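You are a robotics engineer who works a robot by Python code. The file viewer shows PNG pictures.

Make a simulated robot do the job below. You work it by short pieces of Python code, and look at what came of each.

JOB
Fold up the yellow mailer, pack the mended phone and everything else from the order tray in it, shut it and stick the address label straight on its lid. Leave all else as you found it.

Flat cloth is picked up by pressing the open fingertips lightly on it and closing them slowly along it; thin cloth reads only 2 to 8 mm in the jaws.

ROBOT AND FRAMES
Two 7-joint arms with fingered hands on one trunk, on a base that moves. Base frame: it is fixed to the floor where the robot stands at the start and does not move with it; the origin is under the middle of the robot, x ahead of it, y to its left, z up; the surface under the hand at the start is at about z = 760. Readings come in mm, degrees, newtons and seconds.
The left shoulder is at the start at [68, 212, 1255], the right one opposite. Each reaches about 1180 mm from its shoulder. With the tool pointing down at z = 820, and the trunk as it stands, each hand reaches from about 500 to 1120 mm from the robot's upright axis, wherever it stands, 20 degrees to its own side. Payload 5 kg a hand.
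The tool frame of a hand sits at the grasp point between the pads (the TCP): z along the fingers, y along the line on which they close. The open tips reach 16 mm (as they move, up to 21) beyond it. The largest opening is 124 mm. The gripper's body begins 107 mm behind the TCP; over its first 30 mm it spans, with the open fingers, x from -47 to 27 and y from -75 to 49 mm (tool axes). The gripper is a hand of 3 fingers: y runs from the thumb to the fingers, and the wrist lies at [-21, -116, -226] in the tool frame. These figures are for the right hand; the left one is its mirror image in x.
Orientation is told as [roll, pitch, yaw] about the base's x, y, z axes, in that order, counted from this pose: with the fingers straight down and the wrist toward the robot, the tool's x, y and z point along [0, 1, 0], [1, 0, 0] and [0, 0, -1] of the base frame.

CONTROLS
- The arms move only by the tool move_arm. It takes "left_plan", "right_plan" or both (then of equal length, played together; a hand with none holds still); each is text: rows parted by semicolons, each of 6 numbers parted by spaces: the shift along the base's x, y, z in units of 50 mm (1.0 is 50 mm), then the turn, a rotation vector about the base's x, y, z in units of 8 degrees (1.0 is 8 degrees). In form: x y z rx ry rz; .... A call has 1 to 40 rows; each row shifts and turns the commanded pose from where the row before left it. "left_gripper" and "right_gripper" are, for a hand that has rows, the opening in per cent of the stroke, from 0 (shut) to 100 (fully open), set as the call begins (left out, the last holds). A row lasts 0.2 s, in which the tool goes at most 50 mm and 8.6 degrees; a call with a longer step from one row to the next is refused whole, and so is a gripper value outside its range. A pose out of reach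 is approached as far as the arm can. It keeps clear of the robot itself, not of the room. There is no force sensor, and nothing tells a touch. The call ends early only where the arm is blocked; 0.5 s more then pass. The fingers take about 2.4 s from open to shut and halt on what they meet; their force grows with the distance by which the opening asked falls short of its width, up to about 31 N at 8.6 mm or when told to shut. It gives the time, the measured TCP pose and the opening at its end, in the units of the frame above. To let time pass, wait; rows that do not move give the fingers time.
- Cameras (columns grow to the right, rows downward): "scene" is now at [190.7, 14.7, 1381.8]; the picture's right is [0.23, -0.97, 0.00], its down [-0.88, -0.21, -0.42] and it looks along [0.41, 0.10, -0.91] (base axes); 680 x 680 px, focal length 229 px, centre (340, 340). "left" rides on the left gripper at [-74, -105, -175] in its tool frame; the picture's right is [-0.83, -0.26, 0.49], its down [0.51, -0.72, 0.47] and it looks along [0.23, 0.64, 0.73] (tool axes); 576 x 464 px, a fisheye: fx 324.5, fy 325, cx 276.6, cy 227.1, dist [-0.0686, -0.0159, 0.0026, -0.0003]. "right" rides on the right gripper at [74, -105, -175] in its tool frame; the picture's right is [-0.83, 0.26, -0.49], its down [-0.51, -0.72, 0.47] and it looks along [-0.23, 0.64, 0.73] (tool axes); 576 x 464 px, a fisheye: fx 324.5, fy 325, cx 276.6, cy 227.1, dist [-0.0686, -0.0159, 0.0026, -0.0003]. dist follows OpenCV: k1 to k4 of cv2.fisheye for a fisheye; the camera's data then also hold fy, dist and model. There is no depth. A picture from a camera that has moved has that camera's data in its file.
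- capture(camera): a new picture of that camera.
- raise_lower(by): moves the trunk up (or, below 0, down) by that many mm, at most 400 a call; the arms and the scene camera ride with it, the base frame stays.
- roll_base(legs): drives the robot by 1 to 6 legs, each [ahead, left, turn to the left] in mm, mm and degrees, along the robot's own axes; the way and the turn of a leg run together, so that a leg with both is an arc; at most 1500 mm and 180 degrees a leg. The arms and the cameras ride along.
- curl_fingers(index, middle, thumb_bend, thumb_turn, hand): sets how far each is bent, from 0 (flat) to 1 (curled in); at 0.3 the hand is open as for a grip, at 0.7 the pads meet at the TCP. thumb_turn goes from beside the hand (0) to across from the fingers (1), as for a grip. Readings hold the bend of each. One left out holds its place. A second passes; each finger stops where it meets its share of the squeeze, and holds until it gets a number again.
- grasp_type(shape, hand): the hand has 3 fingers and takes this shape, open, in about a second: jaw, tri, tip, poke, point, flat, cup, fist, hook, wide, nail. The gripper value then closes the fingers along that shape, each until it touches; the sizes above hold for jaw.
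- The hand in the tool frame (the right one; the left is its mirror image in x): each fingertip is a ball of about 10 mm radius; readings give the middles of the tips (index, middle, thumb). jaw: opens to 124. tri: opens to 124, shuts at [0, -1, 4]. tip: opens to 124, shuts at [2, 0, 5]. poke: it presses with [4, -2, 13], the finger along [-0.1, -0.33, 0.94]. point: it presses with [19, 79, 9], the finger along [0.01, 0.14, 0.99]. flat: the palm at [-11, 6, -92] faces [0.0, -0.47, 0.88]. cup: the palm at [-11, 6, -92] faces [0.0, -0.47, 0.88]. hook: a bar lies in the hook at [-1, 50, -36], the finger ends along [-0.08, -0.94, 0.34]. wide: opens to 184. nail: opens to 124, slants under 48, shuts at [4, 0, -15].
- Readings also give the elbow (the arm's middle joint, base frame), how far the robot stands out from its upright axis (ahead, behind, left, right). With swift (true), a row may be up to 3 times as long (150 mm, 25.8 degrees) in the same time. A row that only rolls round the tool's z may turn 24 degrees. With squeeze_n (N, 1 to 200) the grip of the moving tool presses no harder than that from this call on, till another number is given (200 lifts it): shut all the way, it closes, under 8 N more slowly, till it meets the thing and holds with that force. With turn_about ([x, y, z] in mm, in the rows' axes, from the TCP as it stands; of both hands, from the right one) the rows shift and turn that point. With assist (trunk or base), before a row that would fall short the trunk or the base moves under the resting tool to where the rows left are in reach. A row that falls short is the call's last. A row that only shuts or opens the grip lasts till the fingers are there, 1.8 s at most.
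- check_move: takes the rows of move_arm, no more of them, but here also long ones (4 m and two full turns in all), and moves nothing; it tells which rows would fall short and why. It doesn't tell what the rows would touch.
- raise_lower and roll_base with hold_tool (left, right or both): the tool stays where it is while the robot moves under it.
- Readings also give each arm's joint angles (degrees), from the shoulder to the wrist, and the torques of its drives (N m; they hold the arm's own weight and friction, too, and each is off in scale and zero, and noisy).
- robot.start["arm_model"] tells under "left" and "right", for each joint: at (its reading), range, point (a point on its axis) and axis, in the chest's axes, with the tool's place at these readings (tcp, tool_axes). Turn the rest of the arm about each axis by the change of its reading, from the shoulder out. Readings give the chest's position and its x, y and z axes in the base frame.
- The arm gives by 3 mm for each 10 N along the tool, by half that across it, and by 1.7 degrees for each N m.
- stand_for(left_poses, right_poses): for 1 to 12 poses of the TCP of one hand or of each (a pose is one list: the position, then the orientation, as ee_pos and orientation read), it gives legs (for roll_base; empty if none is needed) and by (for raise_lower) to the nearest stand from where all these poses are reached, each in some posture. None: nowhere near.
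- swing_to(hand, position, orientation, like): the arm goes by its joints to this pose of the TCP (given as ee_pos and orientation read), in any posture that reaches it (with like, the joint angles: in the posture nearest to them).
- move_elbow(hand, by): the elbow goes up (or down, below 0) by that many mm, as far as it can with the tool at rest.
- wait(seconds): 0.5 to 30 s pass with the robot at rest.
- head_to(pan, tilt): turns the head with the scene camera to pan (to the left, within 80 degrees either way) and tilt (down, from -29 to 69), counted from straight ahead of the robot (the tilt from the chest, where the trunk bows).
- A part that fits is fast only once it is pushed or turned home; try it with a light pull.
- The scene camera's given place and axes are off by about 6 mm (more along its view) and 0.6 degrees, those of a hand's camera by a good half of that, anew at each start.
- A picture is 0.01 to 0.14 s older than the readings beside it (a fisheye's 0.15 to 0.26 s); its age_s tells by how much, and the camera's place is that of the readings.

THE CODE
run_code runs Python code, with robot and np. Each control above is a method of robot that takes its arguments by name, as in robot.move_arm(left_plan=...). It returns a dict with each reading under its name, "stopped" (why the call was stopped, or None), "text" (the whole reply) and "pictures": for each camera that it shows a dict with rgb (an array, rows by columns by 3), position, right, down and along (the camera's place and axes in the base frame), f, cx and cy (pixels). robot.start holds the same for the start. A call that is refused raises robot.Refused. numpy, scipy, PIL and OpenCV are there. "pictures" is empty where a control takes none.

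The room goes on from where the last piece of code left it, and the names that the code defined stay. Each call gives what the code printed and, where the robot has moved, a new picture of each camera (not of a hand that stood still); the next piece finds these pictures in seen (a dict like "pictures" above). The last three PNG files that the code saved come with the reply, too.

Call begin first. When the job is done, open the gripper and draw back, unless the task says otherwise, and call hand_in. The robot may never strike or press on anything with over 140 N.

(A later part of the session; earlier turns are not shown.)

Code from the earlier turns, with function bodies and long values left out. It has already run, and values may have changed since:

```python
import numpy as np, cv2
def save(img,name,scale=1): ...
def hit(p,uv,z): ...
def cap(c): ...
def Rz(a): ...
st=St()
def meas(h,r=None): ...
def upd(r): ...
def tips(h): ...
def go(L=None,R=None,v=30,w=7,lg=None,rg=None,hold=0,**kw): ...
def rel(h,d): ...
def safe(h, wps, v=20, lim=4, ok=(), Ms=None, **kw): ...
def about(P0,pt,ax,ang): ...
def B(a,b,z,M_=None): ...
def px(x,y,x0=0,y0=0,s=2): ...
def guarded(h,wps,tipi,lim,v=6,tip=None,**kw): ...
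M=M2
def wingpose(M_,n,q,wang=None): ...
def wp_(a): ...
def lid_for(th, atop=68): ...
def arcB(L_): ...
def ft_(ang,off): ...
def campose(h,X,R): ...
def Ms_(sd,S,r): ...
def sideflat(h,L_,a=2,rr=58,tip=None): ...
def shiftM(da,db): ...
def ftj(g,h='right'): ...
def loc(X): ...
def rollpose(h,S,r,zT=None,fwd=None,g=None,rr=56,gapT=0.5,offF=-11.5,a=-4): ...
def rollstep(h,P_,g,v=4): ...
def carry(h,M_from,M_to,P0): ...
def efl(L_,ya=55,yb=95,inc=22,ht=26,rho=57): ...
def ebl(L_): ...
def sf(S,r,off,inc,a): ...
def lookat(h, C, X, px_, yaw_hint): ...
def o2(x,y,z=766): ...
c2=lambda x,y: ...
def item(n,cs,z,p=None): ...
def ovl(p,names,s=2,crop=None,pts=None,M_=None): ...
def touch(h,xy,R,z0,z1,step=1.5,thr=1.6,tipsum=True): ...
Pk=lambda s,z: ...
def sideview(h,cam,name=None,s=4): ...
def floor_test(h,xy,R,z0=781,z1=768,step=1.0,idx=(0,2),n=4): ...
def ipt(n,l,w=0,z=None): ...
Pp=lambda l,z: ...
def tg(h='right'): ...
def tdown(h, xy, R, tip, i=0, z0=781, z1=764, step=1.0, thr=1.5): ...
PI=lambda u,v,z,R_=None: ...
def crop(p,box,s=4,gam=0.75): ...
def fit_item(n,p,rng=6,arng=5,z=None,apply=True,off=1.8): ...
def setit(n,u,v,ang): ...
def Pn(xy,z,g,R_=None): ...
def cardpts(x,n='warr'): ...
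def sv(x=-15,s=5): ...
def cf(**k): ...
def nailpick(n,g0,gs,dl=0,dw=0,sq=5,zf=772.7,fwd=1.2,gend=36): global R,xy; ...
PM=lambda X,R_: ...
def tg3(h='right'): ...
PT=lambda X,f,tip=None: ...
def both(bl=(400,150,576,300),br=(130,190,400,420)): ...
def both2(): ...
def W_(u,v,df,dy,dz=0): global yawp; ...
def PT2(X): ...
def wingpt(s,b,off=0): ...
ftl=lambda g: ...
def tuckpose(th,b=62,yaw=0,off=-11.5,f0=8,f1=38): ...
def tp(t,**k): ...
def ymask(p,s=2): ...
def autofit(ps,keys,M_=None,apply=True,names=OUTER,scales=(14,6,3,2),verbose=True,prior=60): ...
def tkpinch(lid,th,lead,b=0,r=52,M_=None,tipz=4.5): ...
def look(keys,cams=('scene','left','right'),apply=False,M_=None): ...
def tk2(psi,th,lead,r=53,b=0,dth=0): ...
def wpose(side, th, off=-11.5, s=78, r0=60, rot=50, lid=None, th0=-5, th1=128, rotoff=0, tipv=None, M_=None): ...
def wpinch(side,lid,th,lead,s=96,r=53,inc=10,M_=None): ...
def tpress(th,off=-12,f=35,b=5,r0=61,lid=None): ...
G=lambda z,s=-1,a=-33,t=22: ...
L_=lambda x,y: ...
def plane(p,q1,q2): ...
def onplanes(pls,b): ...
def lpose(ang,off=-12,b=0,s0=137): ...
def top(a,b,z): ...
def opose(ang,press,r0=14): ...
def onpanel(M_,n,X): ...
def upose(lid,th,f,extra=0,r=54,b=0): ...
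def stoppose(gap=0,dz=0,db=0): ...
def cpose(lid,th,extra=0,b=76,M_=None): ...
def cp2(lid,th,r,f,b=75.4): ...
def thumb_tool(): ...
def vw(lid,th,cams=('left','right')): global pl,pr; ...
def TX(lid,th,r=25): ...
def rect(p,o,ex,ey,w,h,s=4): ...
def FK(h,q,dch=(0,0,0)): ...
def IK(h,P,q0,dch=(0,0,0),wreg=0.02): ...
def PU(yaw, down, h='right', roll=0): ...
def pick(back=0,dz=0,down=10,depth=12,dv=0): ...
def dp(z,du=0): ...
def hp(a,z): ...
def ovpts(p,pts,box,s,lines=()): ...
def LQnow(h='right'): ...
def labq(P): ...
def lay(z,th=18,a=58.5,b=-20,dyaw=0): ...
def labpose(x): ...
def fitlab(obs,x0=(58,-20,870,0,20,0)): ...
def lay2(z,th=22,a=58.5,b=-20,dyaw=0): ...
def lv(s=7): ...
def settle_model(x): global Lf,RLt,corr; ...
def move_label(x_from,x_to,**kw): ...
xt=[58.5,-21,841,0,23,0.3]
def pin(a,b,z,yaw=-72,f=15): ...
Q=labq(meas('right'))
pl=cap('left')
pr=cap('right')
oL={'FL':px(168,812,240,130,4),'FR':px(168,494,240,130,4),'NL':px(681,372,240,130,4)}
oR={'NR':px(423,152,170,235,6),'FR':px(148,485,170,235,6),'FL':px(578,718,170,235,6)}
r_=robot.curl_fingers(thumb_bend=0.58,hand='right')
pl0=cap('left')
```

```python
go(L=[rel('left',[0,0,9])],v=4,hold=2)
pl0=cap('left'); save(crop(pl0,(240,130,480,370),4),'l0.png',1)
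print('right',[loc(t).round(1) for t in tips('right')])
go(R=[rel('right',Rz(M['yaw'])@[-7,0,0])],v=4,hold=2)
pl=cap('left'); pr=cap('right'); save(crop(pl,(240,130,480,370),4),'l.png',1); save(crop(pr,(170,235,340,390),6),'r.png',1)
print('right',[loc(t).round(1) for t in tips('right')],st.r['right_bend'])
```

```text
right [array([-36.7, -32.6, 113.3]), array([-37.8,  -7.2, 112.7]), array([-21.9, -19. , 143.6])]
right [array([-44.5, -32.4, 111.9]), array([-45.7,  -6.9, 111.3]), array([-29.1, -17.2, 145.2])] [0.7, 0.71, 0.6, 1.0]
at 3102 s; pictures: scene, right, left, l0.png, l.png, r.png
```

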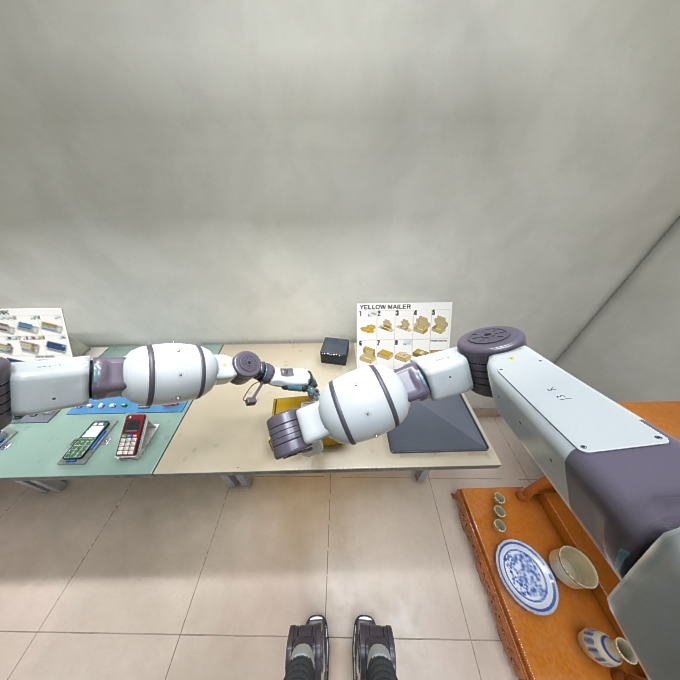

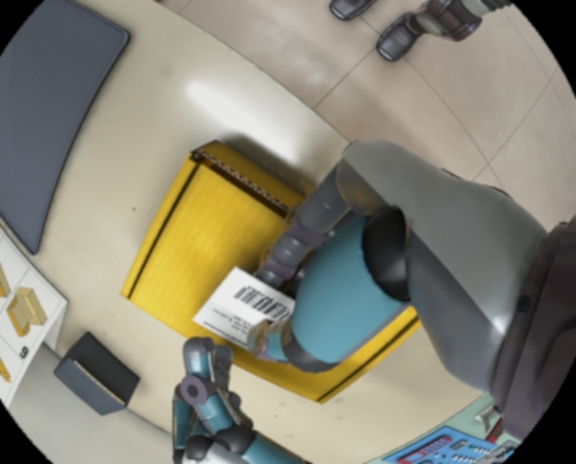

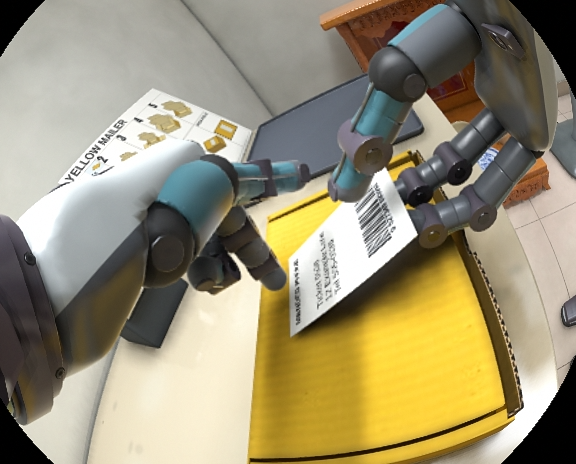

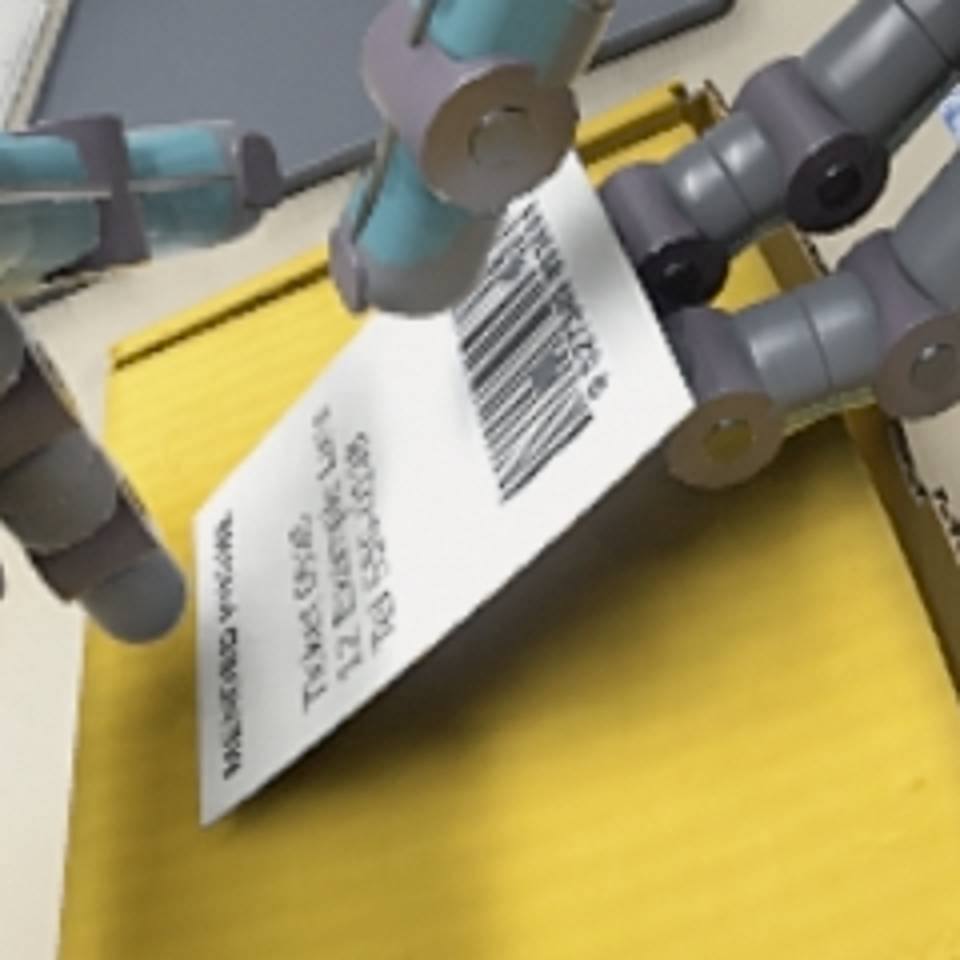

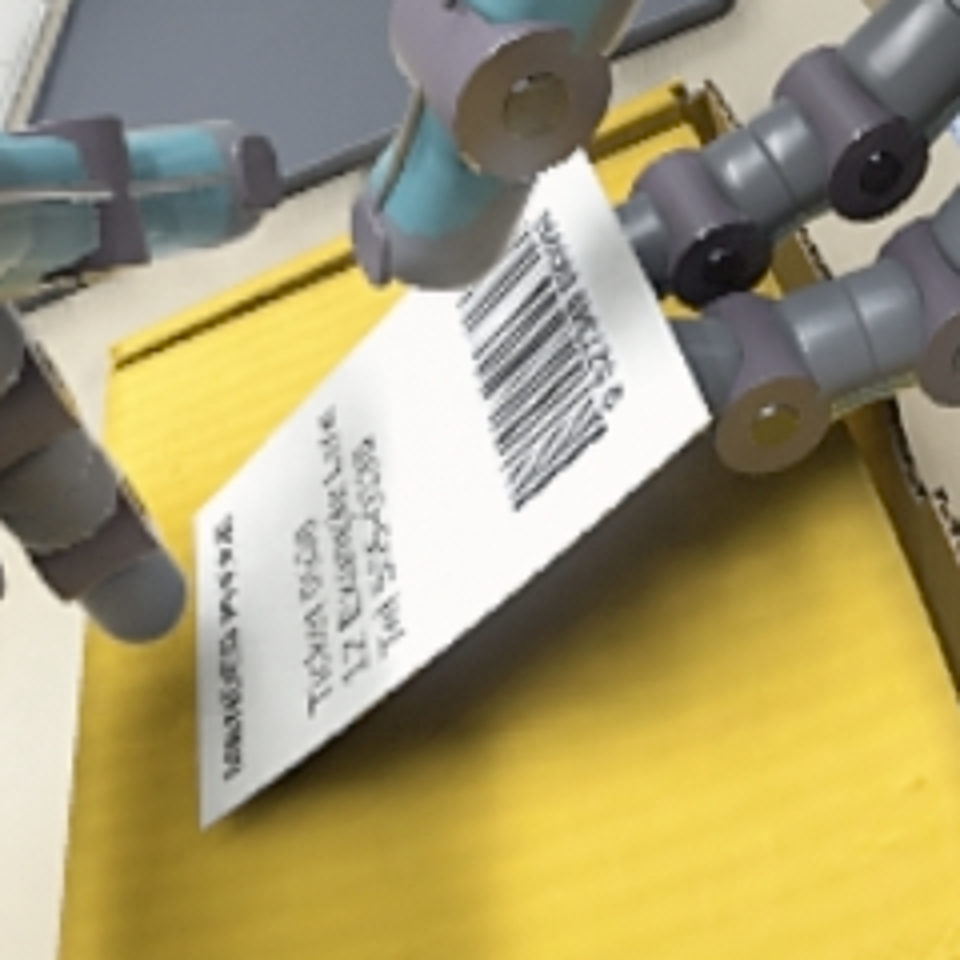

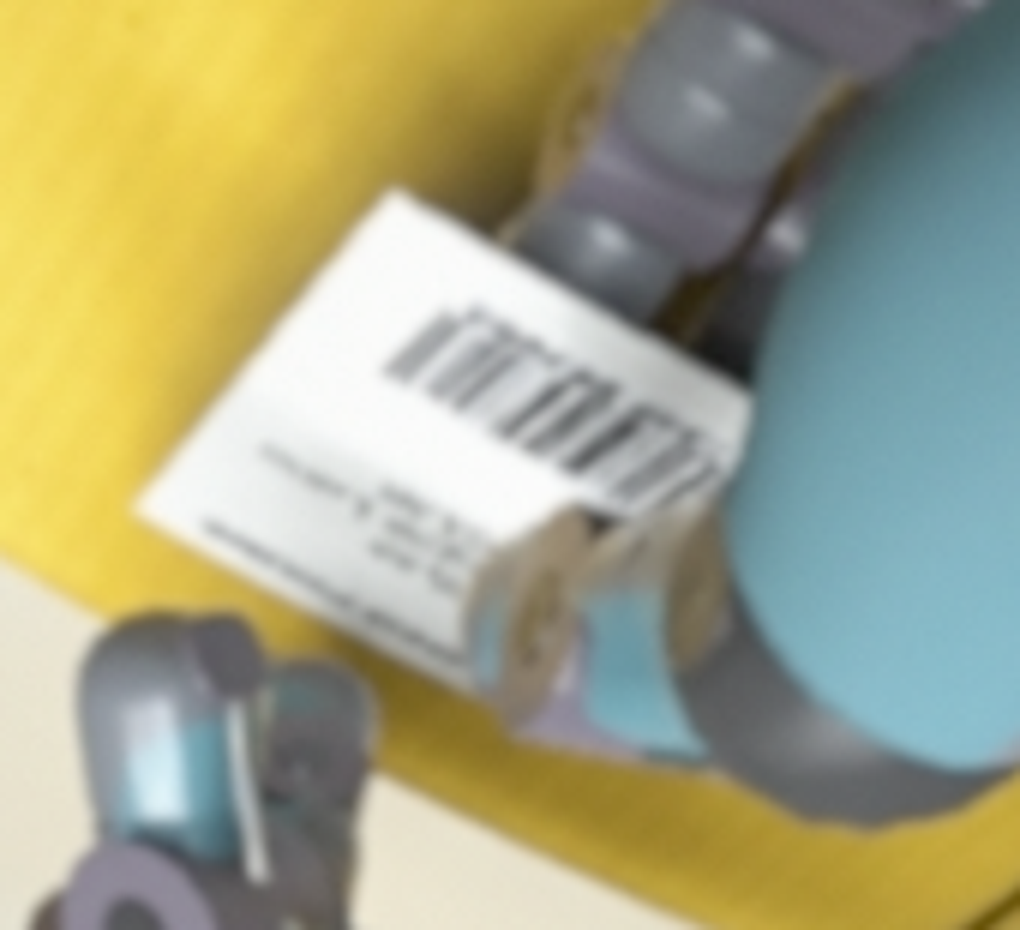

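```python
go(L=[pin(62,15,895)],v=10)
r_=robot.curl_fingers(thumb_bend=0.71,hand='right'); upd(r_); print(st.r['right_bend'],st.r['right_fingertips'])
for i in range(4):
    r_=robot.wait(seconds=0.8); upd(r_); print(st.r['right_bend'],st.r['right_fingertips'])
    if st.r['right_fingertips'][2][1]>-10: break
pl=cap('left'); pr=cap('right'); save(crop(pl,(240,130,480,370),4),'l.png',1); save(crop(pr,(170,235,340,390),6),'r.png',1)
```

```text
[0.7, 0.71, 0.6, 1.0] [[9.0, 6.7, 5.2], [-16.4, 5.8, 3.6], [-2.6, -30.4, 3.7]]
[0.7, 0.71, 0.6, 1.0] [[9.0, 6.7, 5.2], [-16.4, 5.8, 3.6], [-2.6, -30.4, 3.7]]
[0.7, 0.71, 0.6, 1.0] [[9.0, 6.7, 5.2], [-16.4, 5.8, 3.6], [-2.6, -30.4, 3.7]]
[0.7, 0.71, 0.6, 1.0] [[9.0, 6.7, 5.2], [-16.4, 5.8, 3.6], [-2.6, -30.4, 3.7]]
[0.7, 0.71, 0.6, 1.0] [[9.0, 6.7, 5.2], [-16.4, 5.8, 3.6], [-2.6, -30.4, 3.7]]
at 3108 s; pictures: scene, left, l.png, r.png
```

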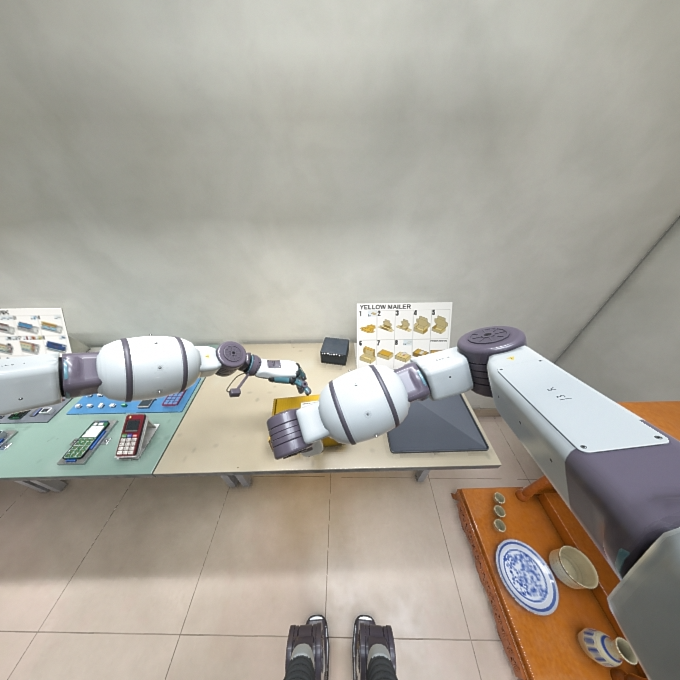

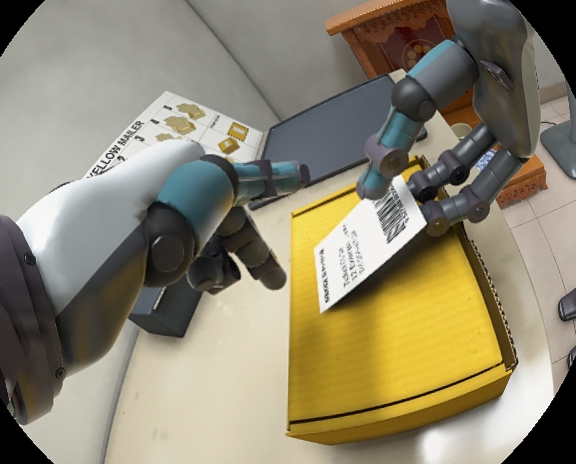

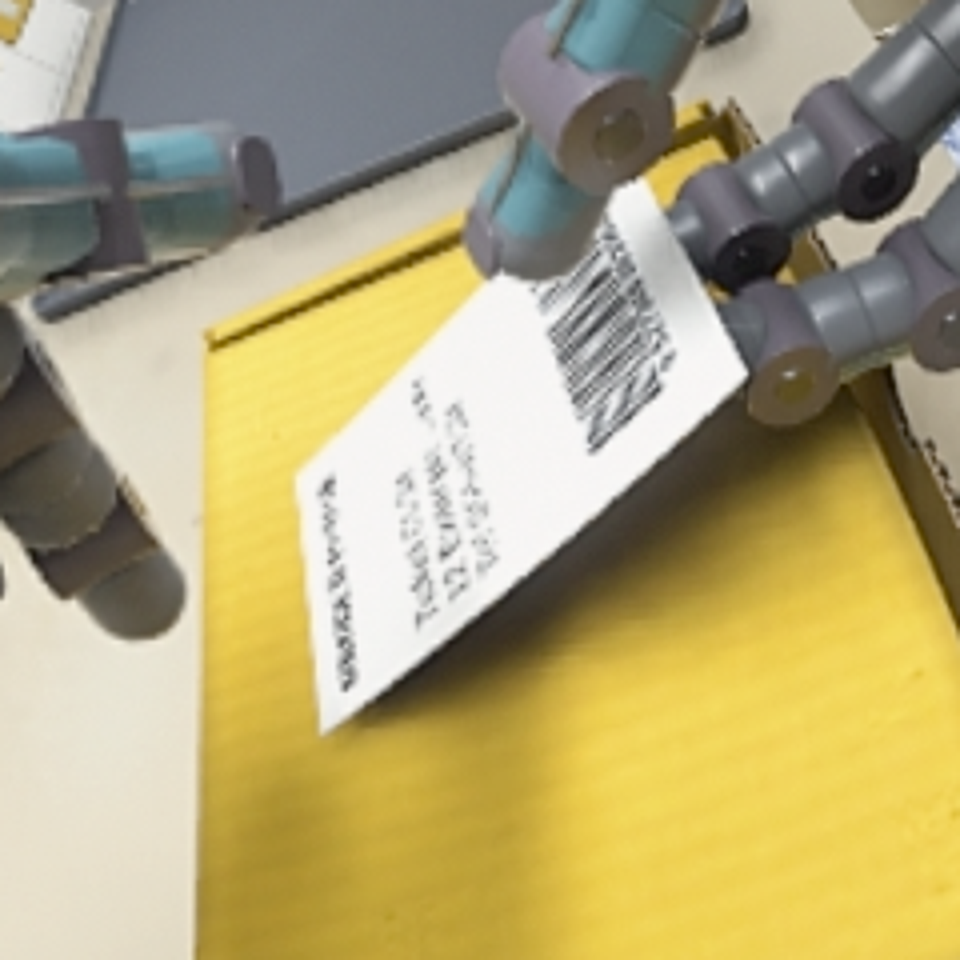

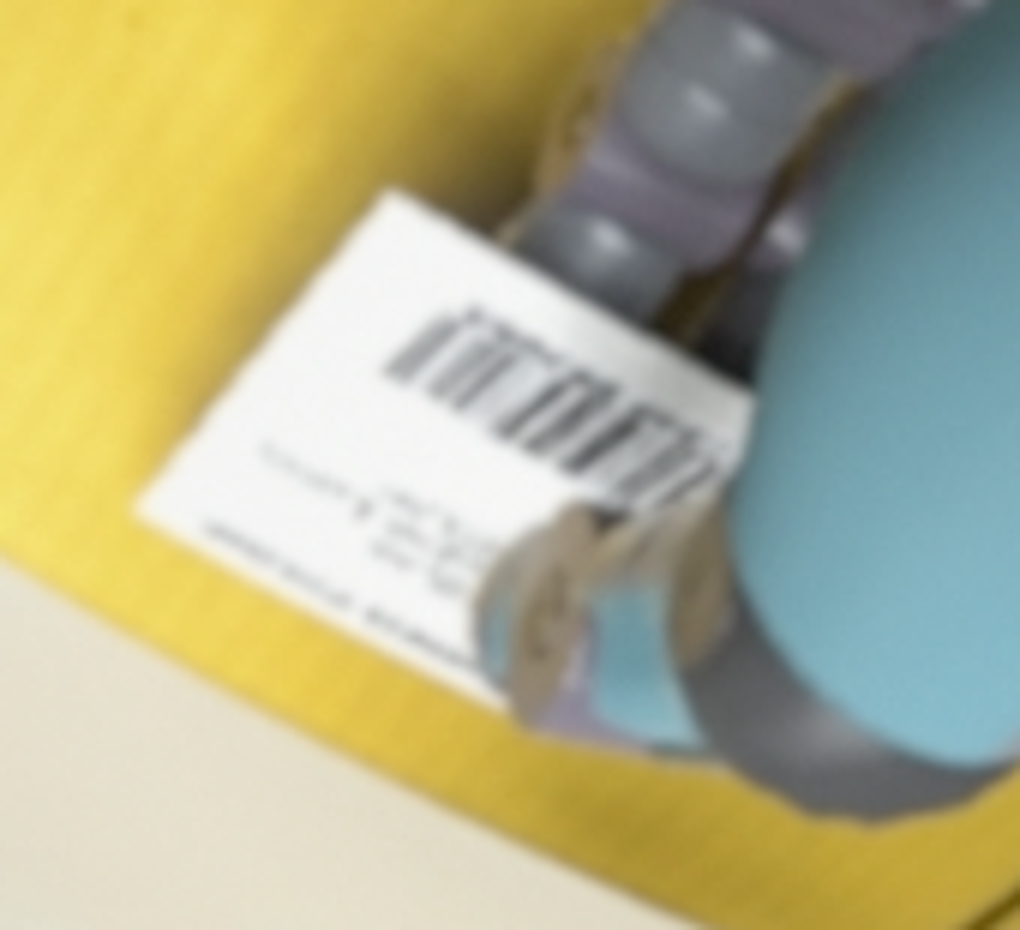

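```python
go(R=[st.cmd['right']],squeeze_n=3)
print(st.r['right_bend'],st.r['right_fingertips'])
r_=robot.curl_fingers(thumb_bend=0.705,hand='right'); upd(r_); print(st.r['right_bend'],st.r['right_fingertips'])
for i in range(3):
    if st.r['right_fingertips'][2][1]>-10: break
    r_=robot.wait(seconds=0.7); upd(r_); print(st.r['right_bend'],st.r['right_fingertips'])
pl=cap('left'); pr=cap('right'); save(crop(pl,(240,130,480,370),4),'l.png',1); save(crop(pr,(170,235,340,390),6),'r.png',1)
```

```text
[0.7, 0.71, 0.66, 1.0] [[9.0, 6.7, 5.2], [-16.4, 5.8, 3.6], [-3.5, -28.9, 3.3]]
[0.7, 0.71, 0.67, 1.0] [[9.0, 6.7, 5.2], [-16.4, 5.8, 3.6], [-3.3, -26.0, 3.7]]
[0.7, 0.71, 0.67, 1.0] [[9.0, 6.7, 5.2], [-16.4, 5.8, 3.6], [-3.2, -24.5, 4.3]]
[0.7, 0.71, 0.67, 1.0] [[9.0, 6.7, 5.2], [-16.4, 5.8, 3.6], [-1.6, -22.9, 3.8]]
[0.7, 0.71, 0.68, 1.0] [[9.0, 6.7, 5.2], [-16.4, 5.8, 3.6], [-2.0, -22.0, 3.8]]
at 3113 s; pictures: scene, right, l.png, r.png
```

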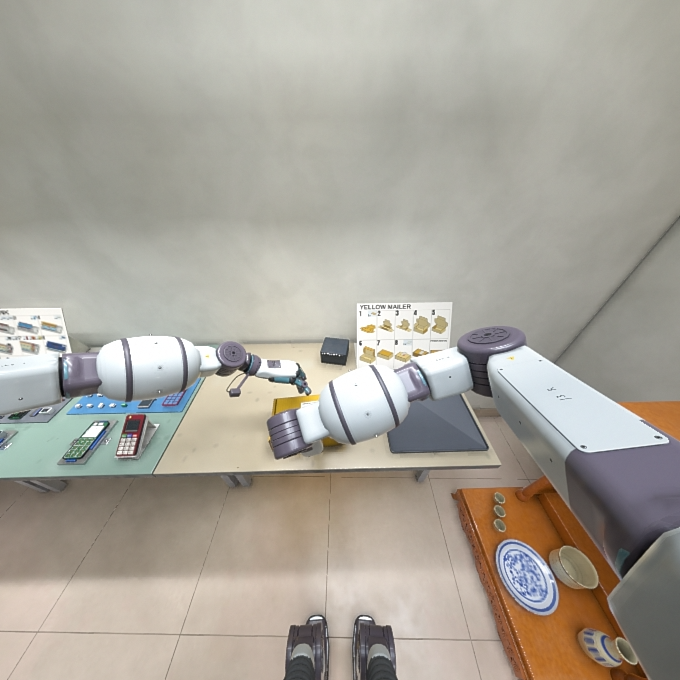

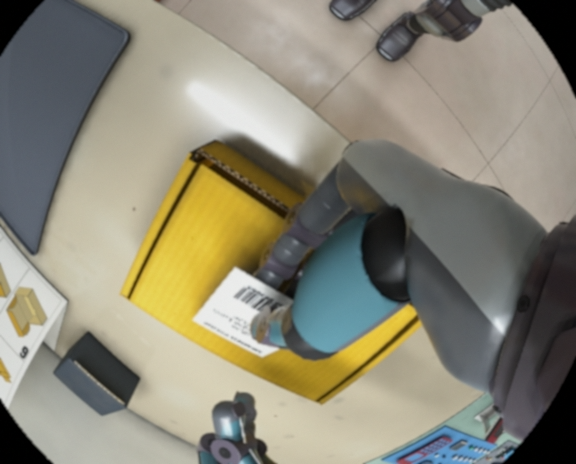

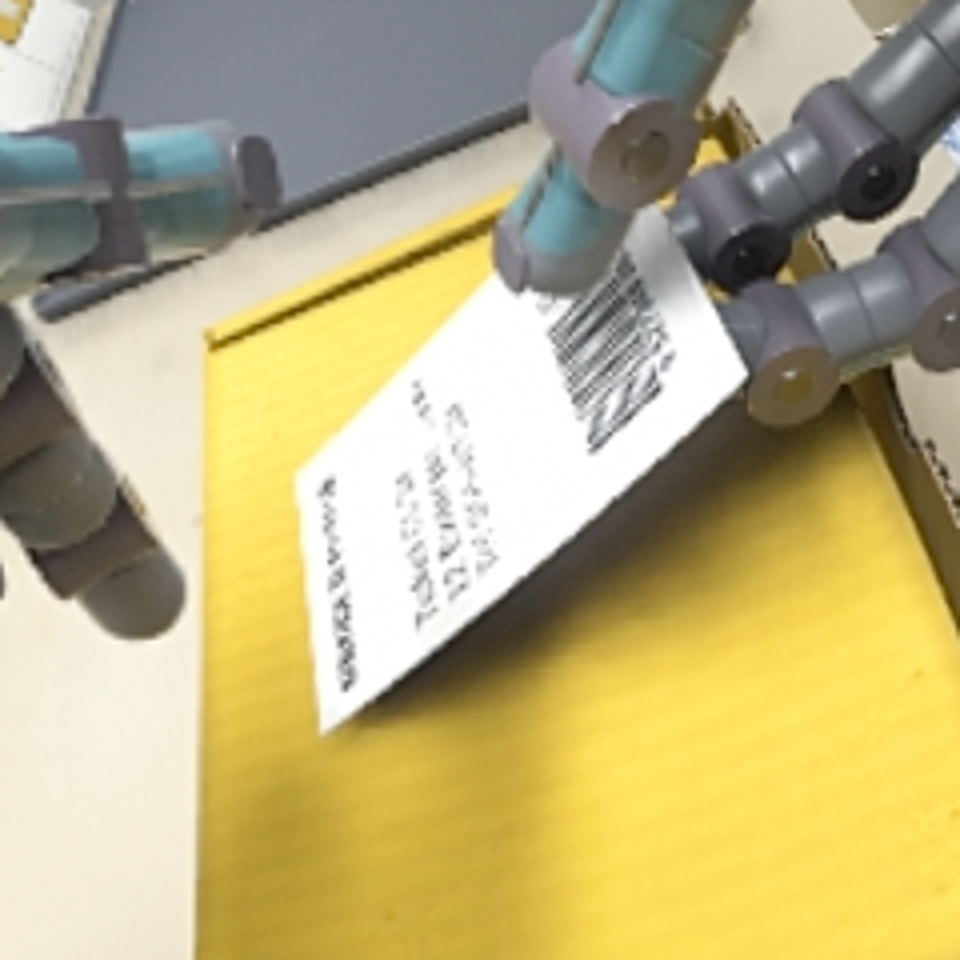

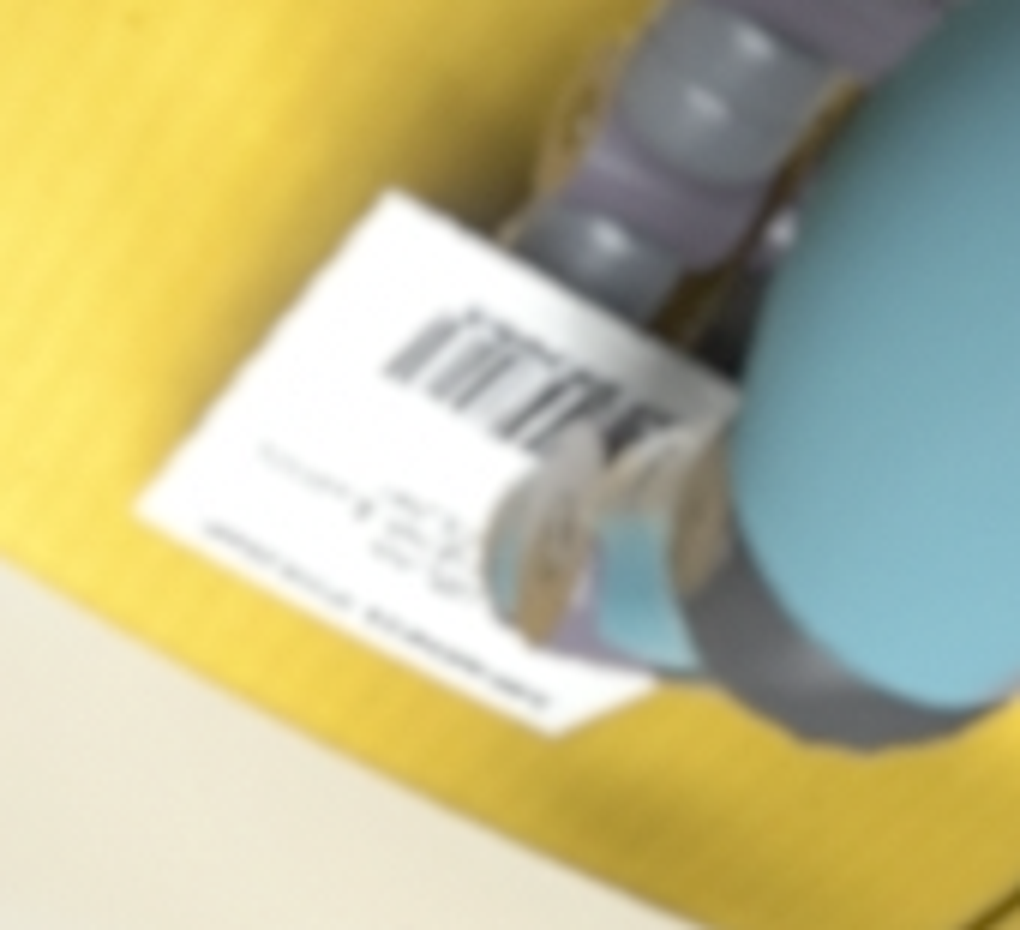

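```python
oL={'FL':px(321,738,240,130,4),'FR':px(294,477,240,130,4),'NL':px(749,373,240,130,4)}
oR={'NR':px(392,182,170,235,6),'FR':px(128,513,170,235,6),'FL':px(555,743,170,235,6)}
x=fitlab([(pl,oL),(pr,oR)],xt)
print(np.round([loc(hit(pl,oL[k],841.5)) for k in ('FL','FR')],1),np.round([loc(hit(pl,q,841)) for q in [px(204,331,240,130,4),px(195,955,240,130,4),(286,435)]],1))
print(np.round([loc(hit(pr,oR[k],841.5)) for k in ('FL','FR')],1),[loc(hit(pr,uv,841)).round(1) for uv in [(121,294.5),(322,404)]])
for i in range(8):
    r_=robot.wait(seconds=1.5); upd(r_); print(st.r['right_bend'],st.r['right_fingertips'])
    if st.r['right_fingertips'][2][1]>-10.5: break
pl=cap('left'); pr=cap('right'); save(crop(pl,(240,130,480,370),4),'l.png',1); save(crop(pr,(170,235,340,390),6),'r.png',1)
```

```text
lab a,b,z,roll,tilt,yaw [ 52.6 -14.2 841.    0.4  23.6   2.6] res [-1.1 -0.6 -0.5 -0.3  0.   0.1 -0.2 -0.   1.5  0.   0.3 -1.2]
[[ 49.9  25.   79.5]
 [ 53.3 -50.7  79.5]] [[  79.5 -123.1   79. ]
 [  78.9   67.2   79. ]
 [  79.1  124.2   79. ]]
[[ 52.4  24.6  79.5]
 [ 54.4 -53.5  79.5]] [array([  79.5, -124.2,   79. ]), array([ 79.3, 123.1,  79. ])]
[0.7, 0.71, 0.69, 1.0] [[9.0, 6.7, 5.2], [-16.4, 5.8, 3.6], [-1.6, -15.6, 3.7]]
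[0.7, 0.71, 0.7, 1.0] [[8.9, 7.2, 4.8], [-16.4, 5.8, 3.6], [0.7, -10.5, 3.2]]
[0.7, 0.71, 0.69, 1.0] [[8.9, 7.2, 4.8], [-16.4, 5.8, 3.6], [-0.8, -11.5, 3.0]]
[0.7, 0.71, 0.7, 1.0] [[8.9, 7.2, 4.8], [-16.4, 5.8, 3.6], [-0.2, -11.3, 3.2]]
[0.7, 0.71, 0.7, 1.0] [[8.9, 7.2, 4.8], [-16.4, 5.8, 3.6], [-0.2, -11.3, 3.2]]
[0.7, 0.71, 0.7, 1.0] [[8.9, 7.2, 4.8], [-16.4, 5.8, 3.6], [-0.2, -11.3, 3.2]]
[0.7, 0.71, 0.7, 1.0] [[8.9, 7.2, 4.8], [-16.4, 5.8, 3.6], [-0.2, -11.3, 3.2]]
[0.7, 0.71, 0.7, 1.0] [[8.9, 7.2, 4.8], [-16.4, 5.8, 3.6], [-0.2, -11.3, 3.2]]
at 3125 s; pictures: scene, right, l.png, r.png
```

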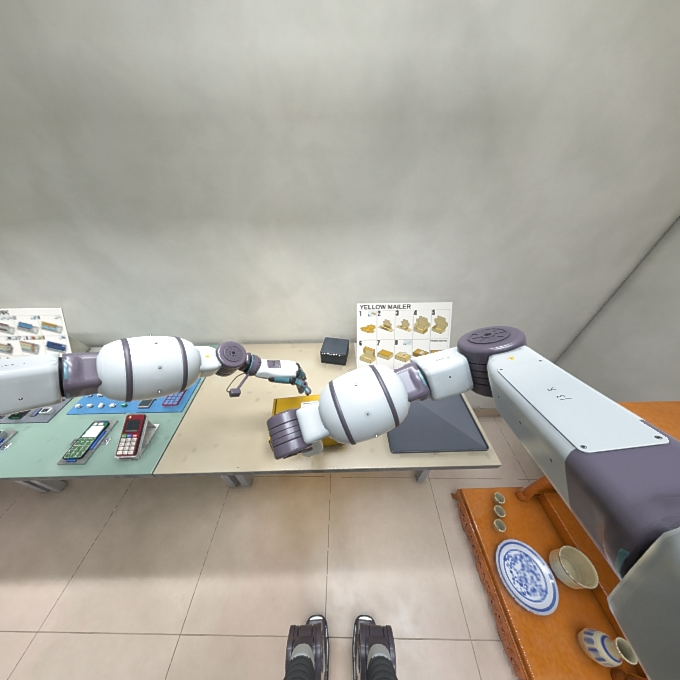

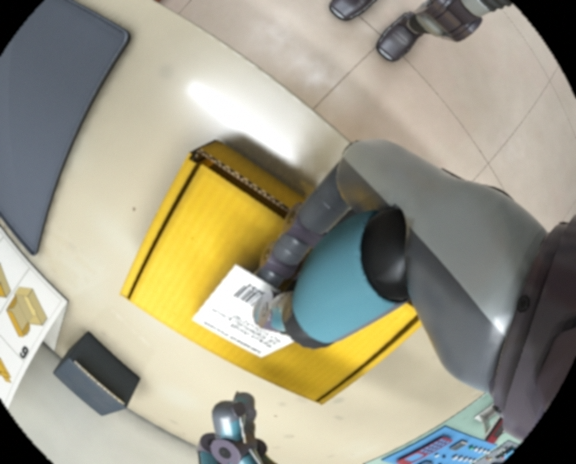

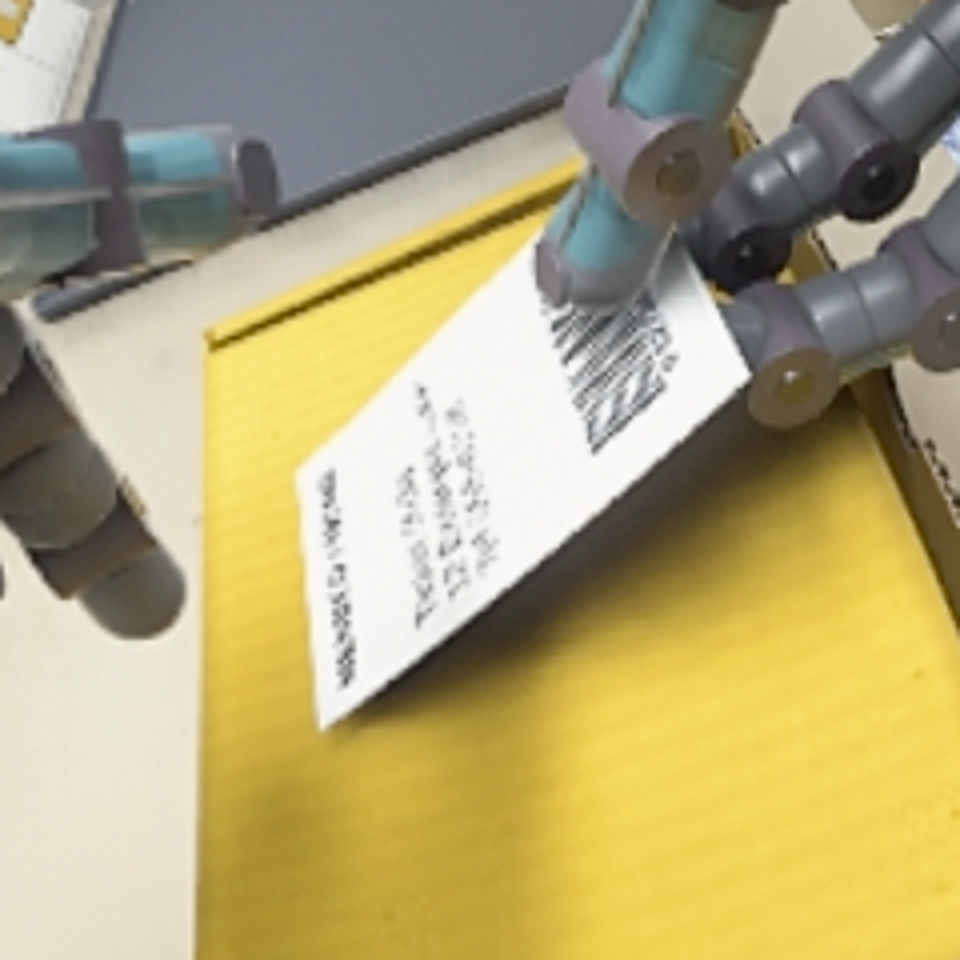

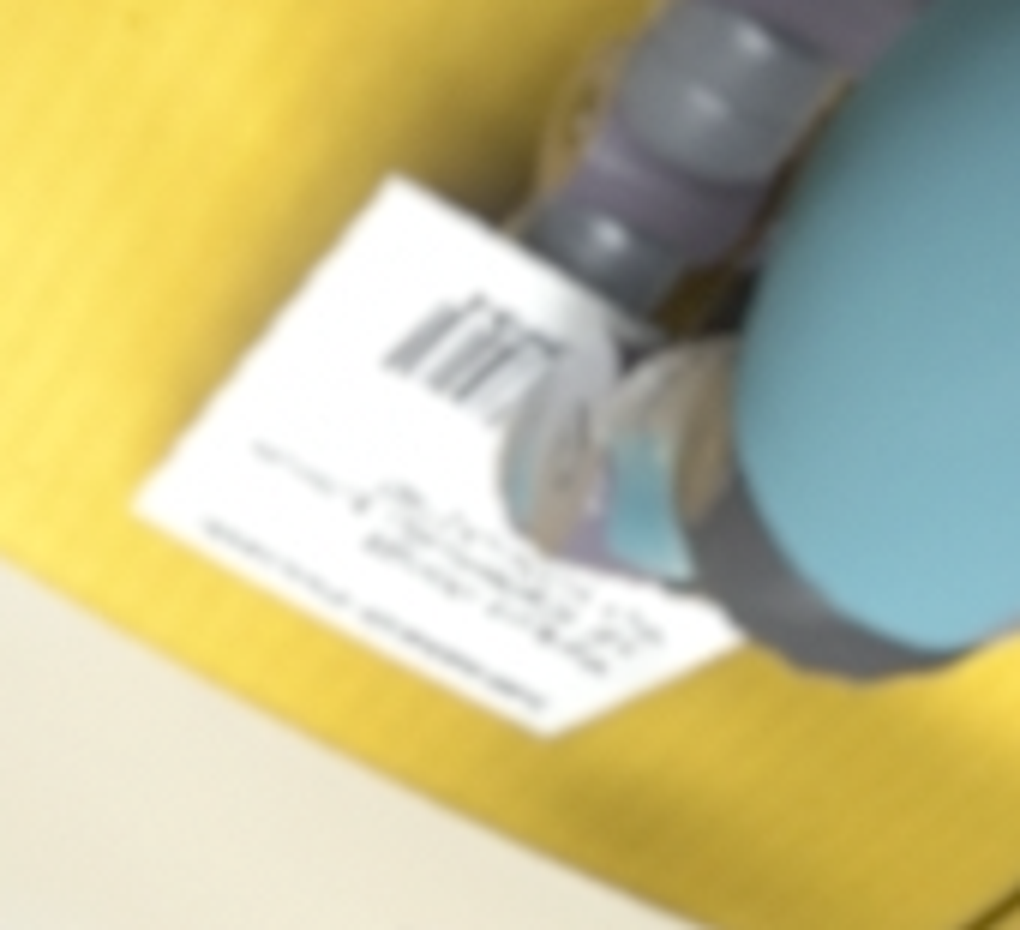

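```python
x=np.array([52.5,-14.2,841.5,0.4,23.4,2.2]); settle_model(x)
go(R=[move_label(x,[52.5,-14.2,845,0.4,23.4,2.2]),move_label(x,[58.8,-20.3,845,0.4,23.4,0]),move_label(x,[58.8,-20.3,840.8,0.4,23,0])],v=3,w=1,hold=3)
print(st.r['right_bend'],st.r['right_fingertips'],[loc(t).round(1) for t in tips('right')])
pl=cap('left'); pr=cap('right'); save(crop(pl,(240,130,480,370),4),'l.png',1); save(crop(pr,(170,235,340,390),6),'r.png',1)
```

```text
[0.7, 0.71, 0.7, 1.0] [[8.9, 7.2, 4.8], [-16.4, 5.8, 3.6], [-0.2, -11.3, 3.2]] [array([-38. , -35.2, 111.3]), array([-37.5,  -9.8, 110.9]), array([-30.9, -24.9, 127.8])]
at 3127 s; pictures: scene, right, l.png, r.png
```

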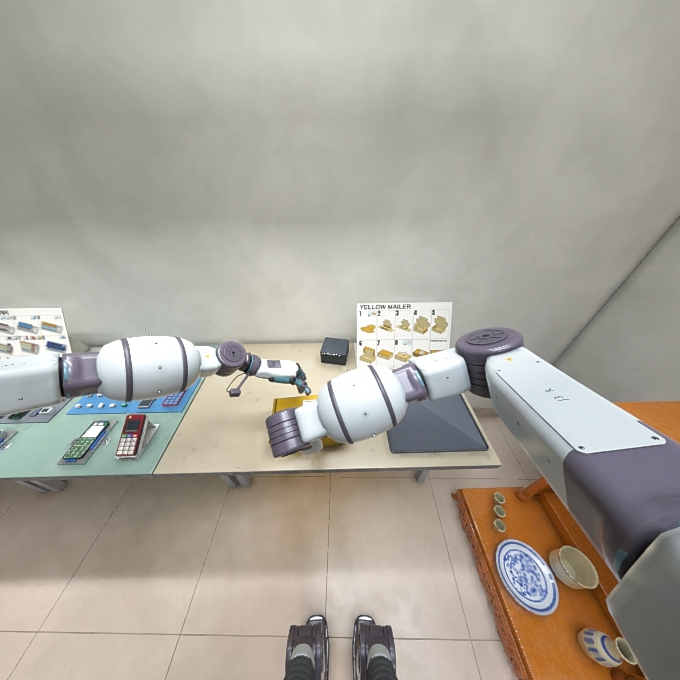

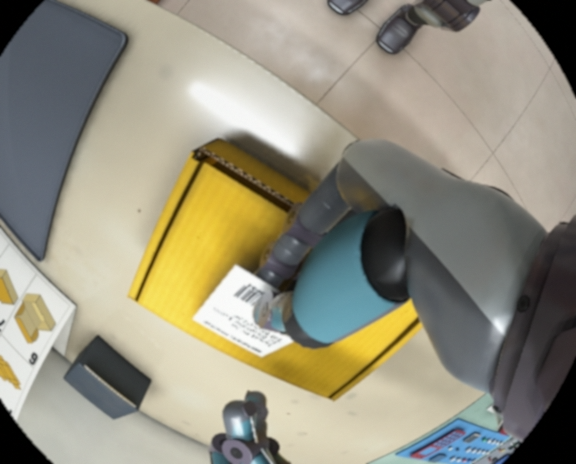

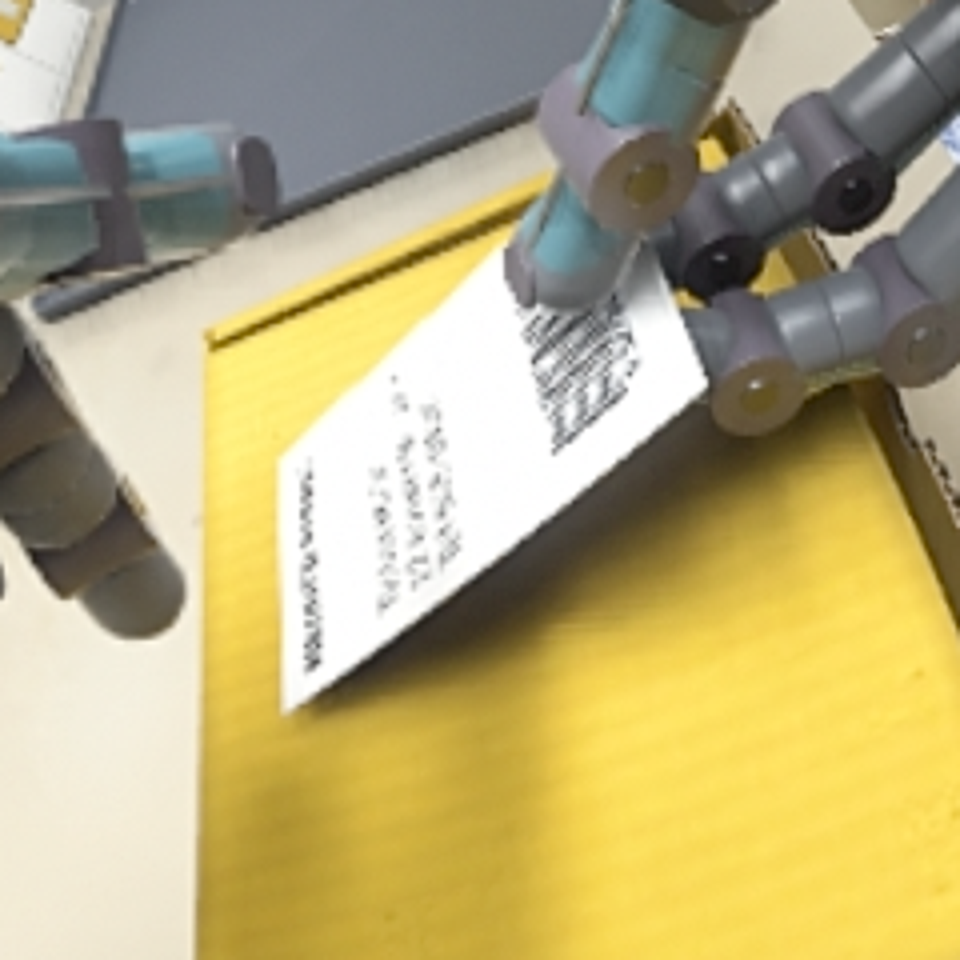

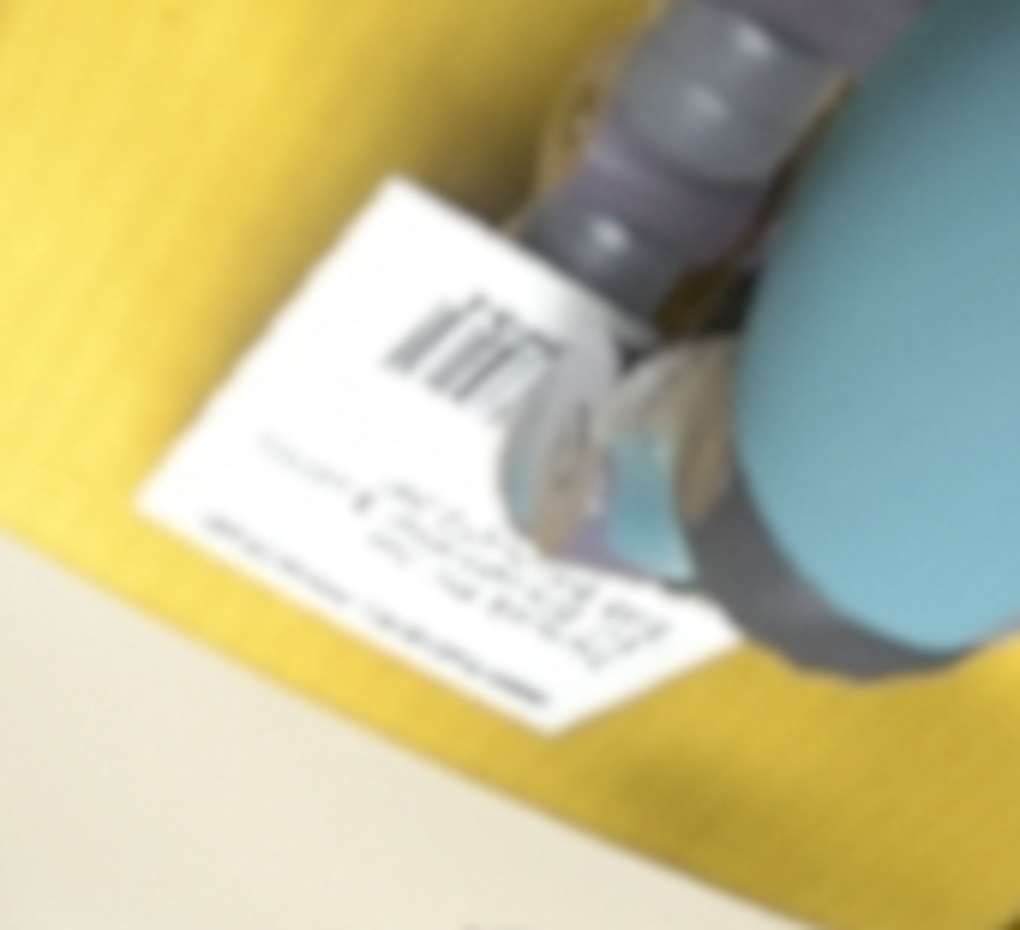

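```python
print(np.round([loc(hit(pl,px(*q,240,130,4),841.5)) for q in [(283,717),(277,463)]],1))
print(np.round([loc(hit(pr,px(*q,170,235,6),841.5)) for q in [(552,740),(130,510)]],1),[loc(hit(pr,uv,841)).round(1) for uv in [(128,297),(333.5,400)]])
go(R=[st.cmd['right']],squeeze_n=10)
r_=robot.curl_fingers(thumb_bend=0.58,hand='right'); upd(r_); print(st.r['right_bend'],st.r['right_fingertips'])
for i in range(4):
    if st.r['right_fingertips'][2][1]<-22: break
    r_=robot.wait(seconds=1); upd(r_); print(st.r['right_bend'],st.r['right_fingertips'])
pl=cap('left'); pr=cap('right'); save(crop(pl,(240,130,480,370),4),'l.png',1); save(crop(pr,(170,235,340,390),6),'r.png',1)
```

```text
[[ 58.5  16.8  79.5]
 [ 57.7 -57.7  79.5]]
[[ 62.4  17.3  79.5]
 [ 60.9 -60.7  79.5]] [array([  81.9, -125.5,   79. ]), array([ 80.1, 122.2,  79. ])]
[0.7, 0.71, 0.6, 1.0] [[8.9, 8.1, 4.2], [-16.1, 6.4, 5.0], [-2.3, -31.4, 4.4]]
at 3129 s; pictures: scene, right, l.png, r.png
```

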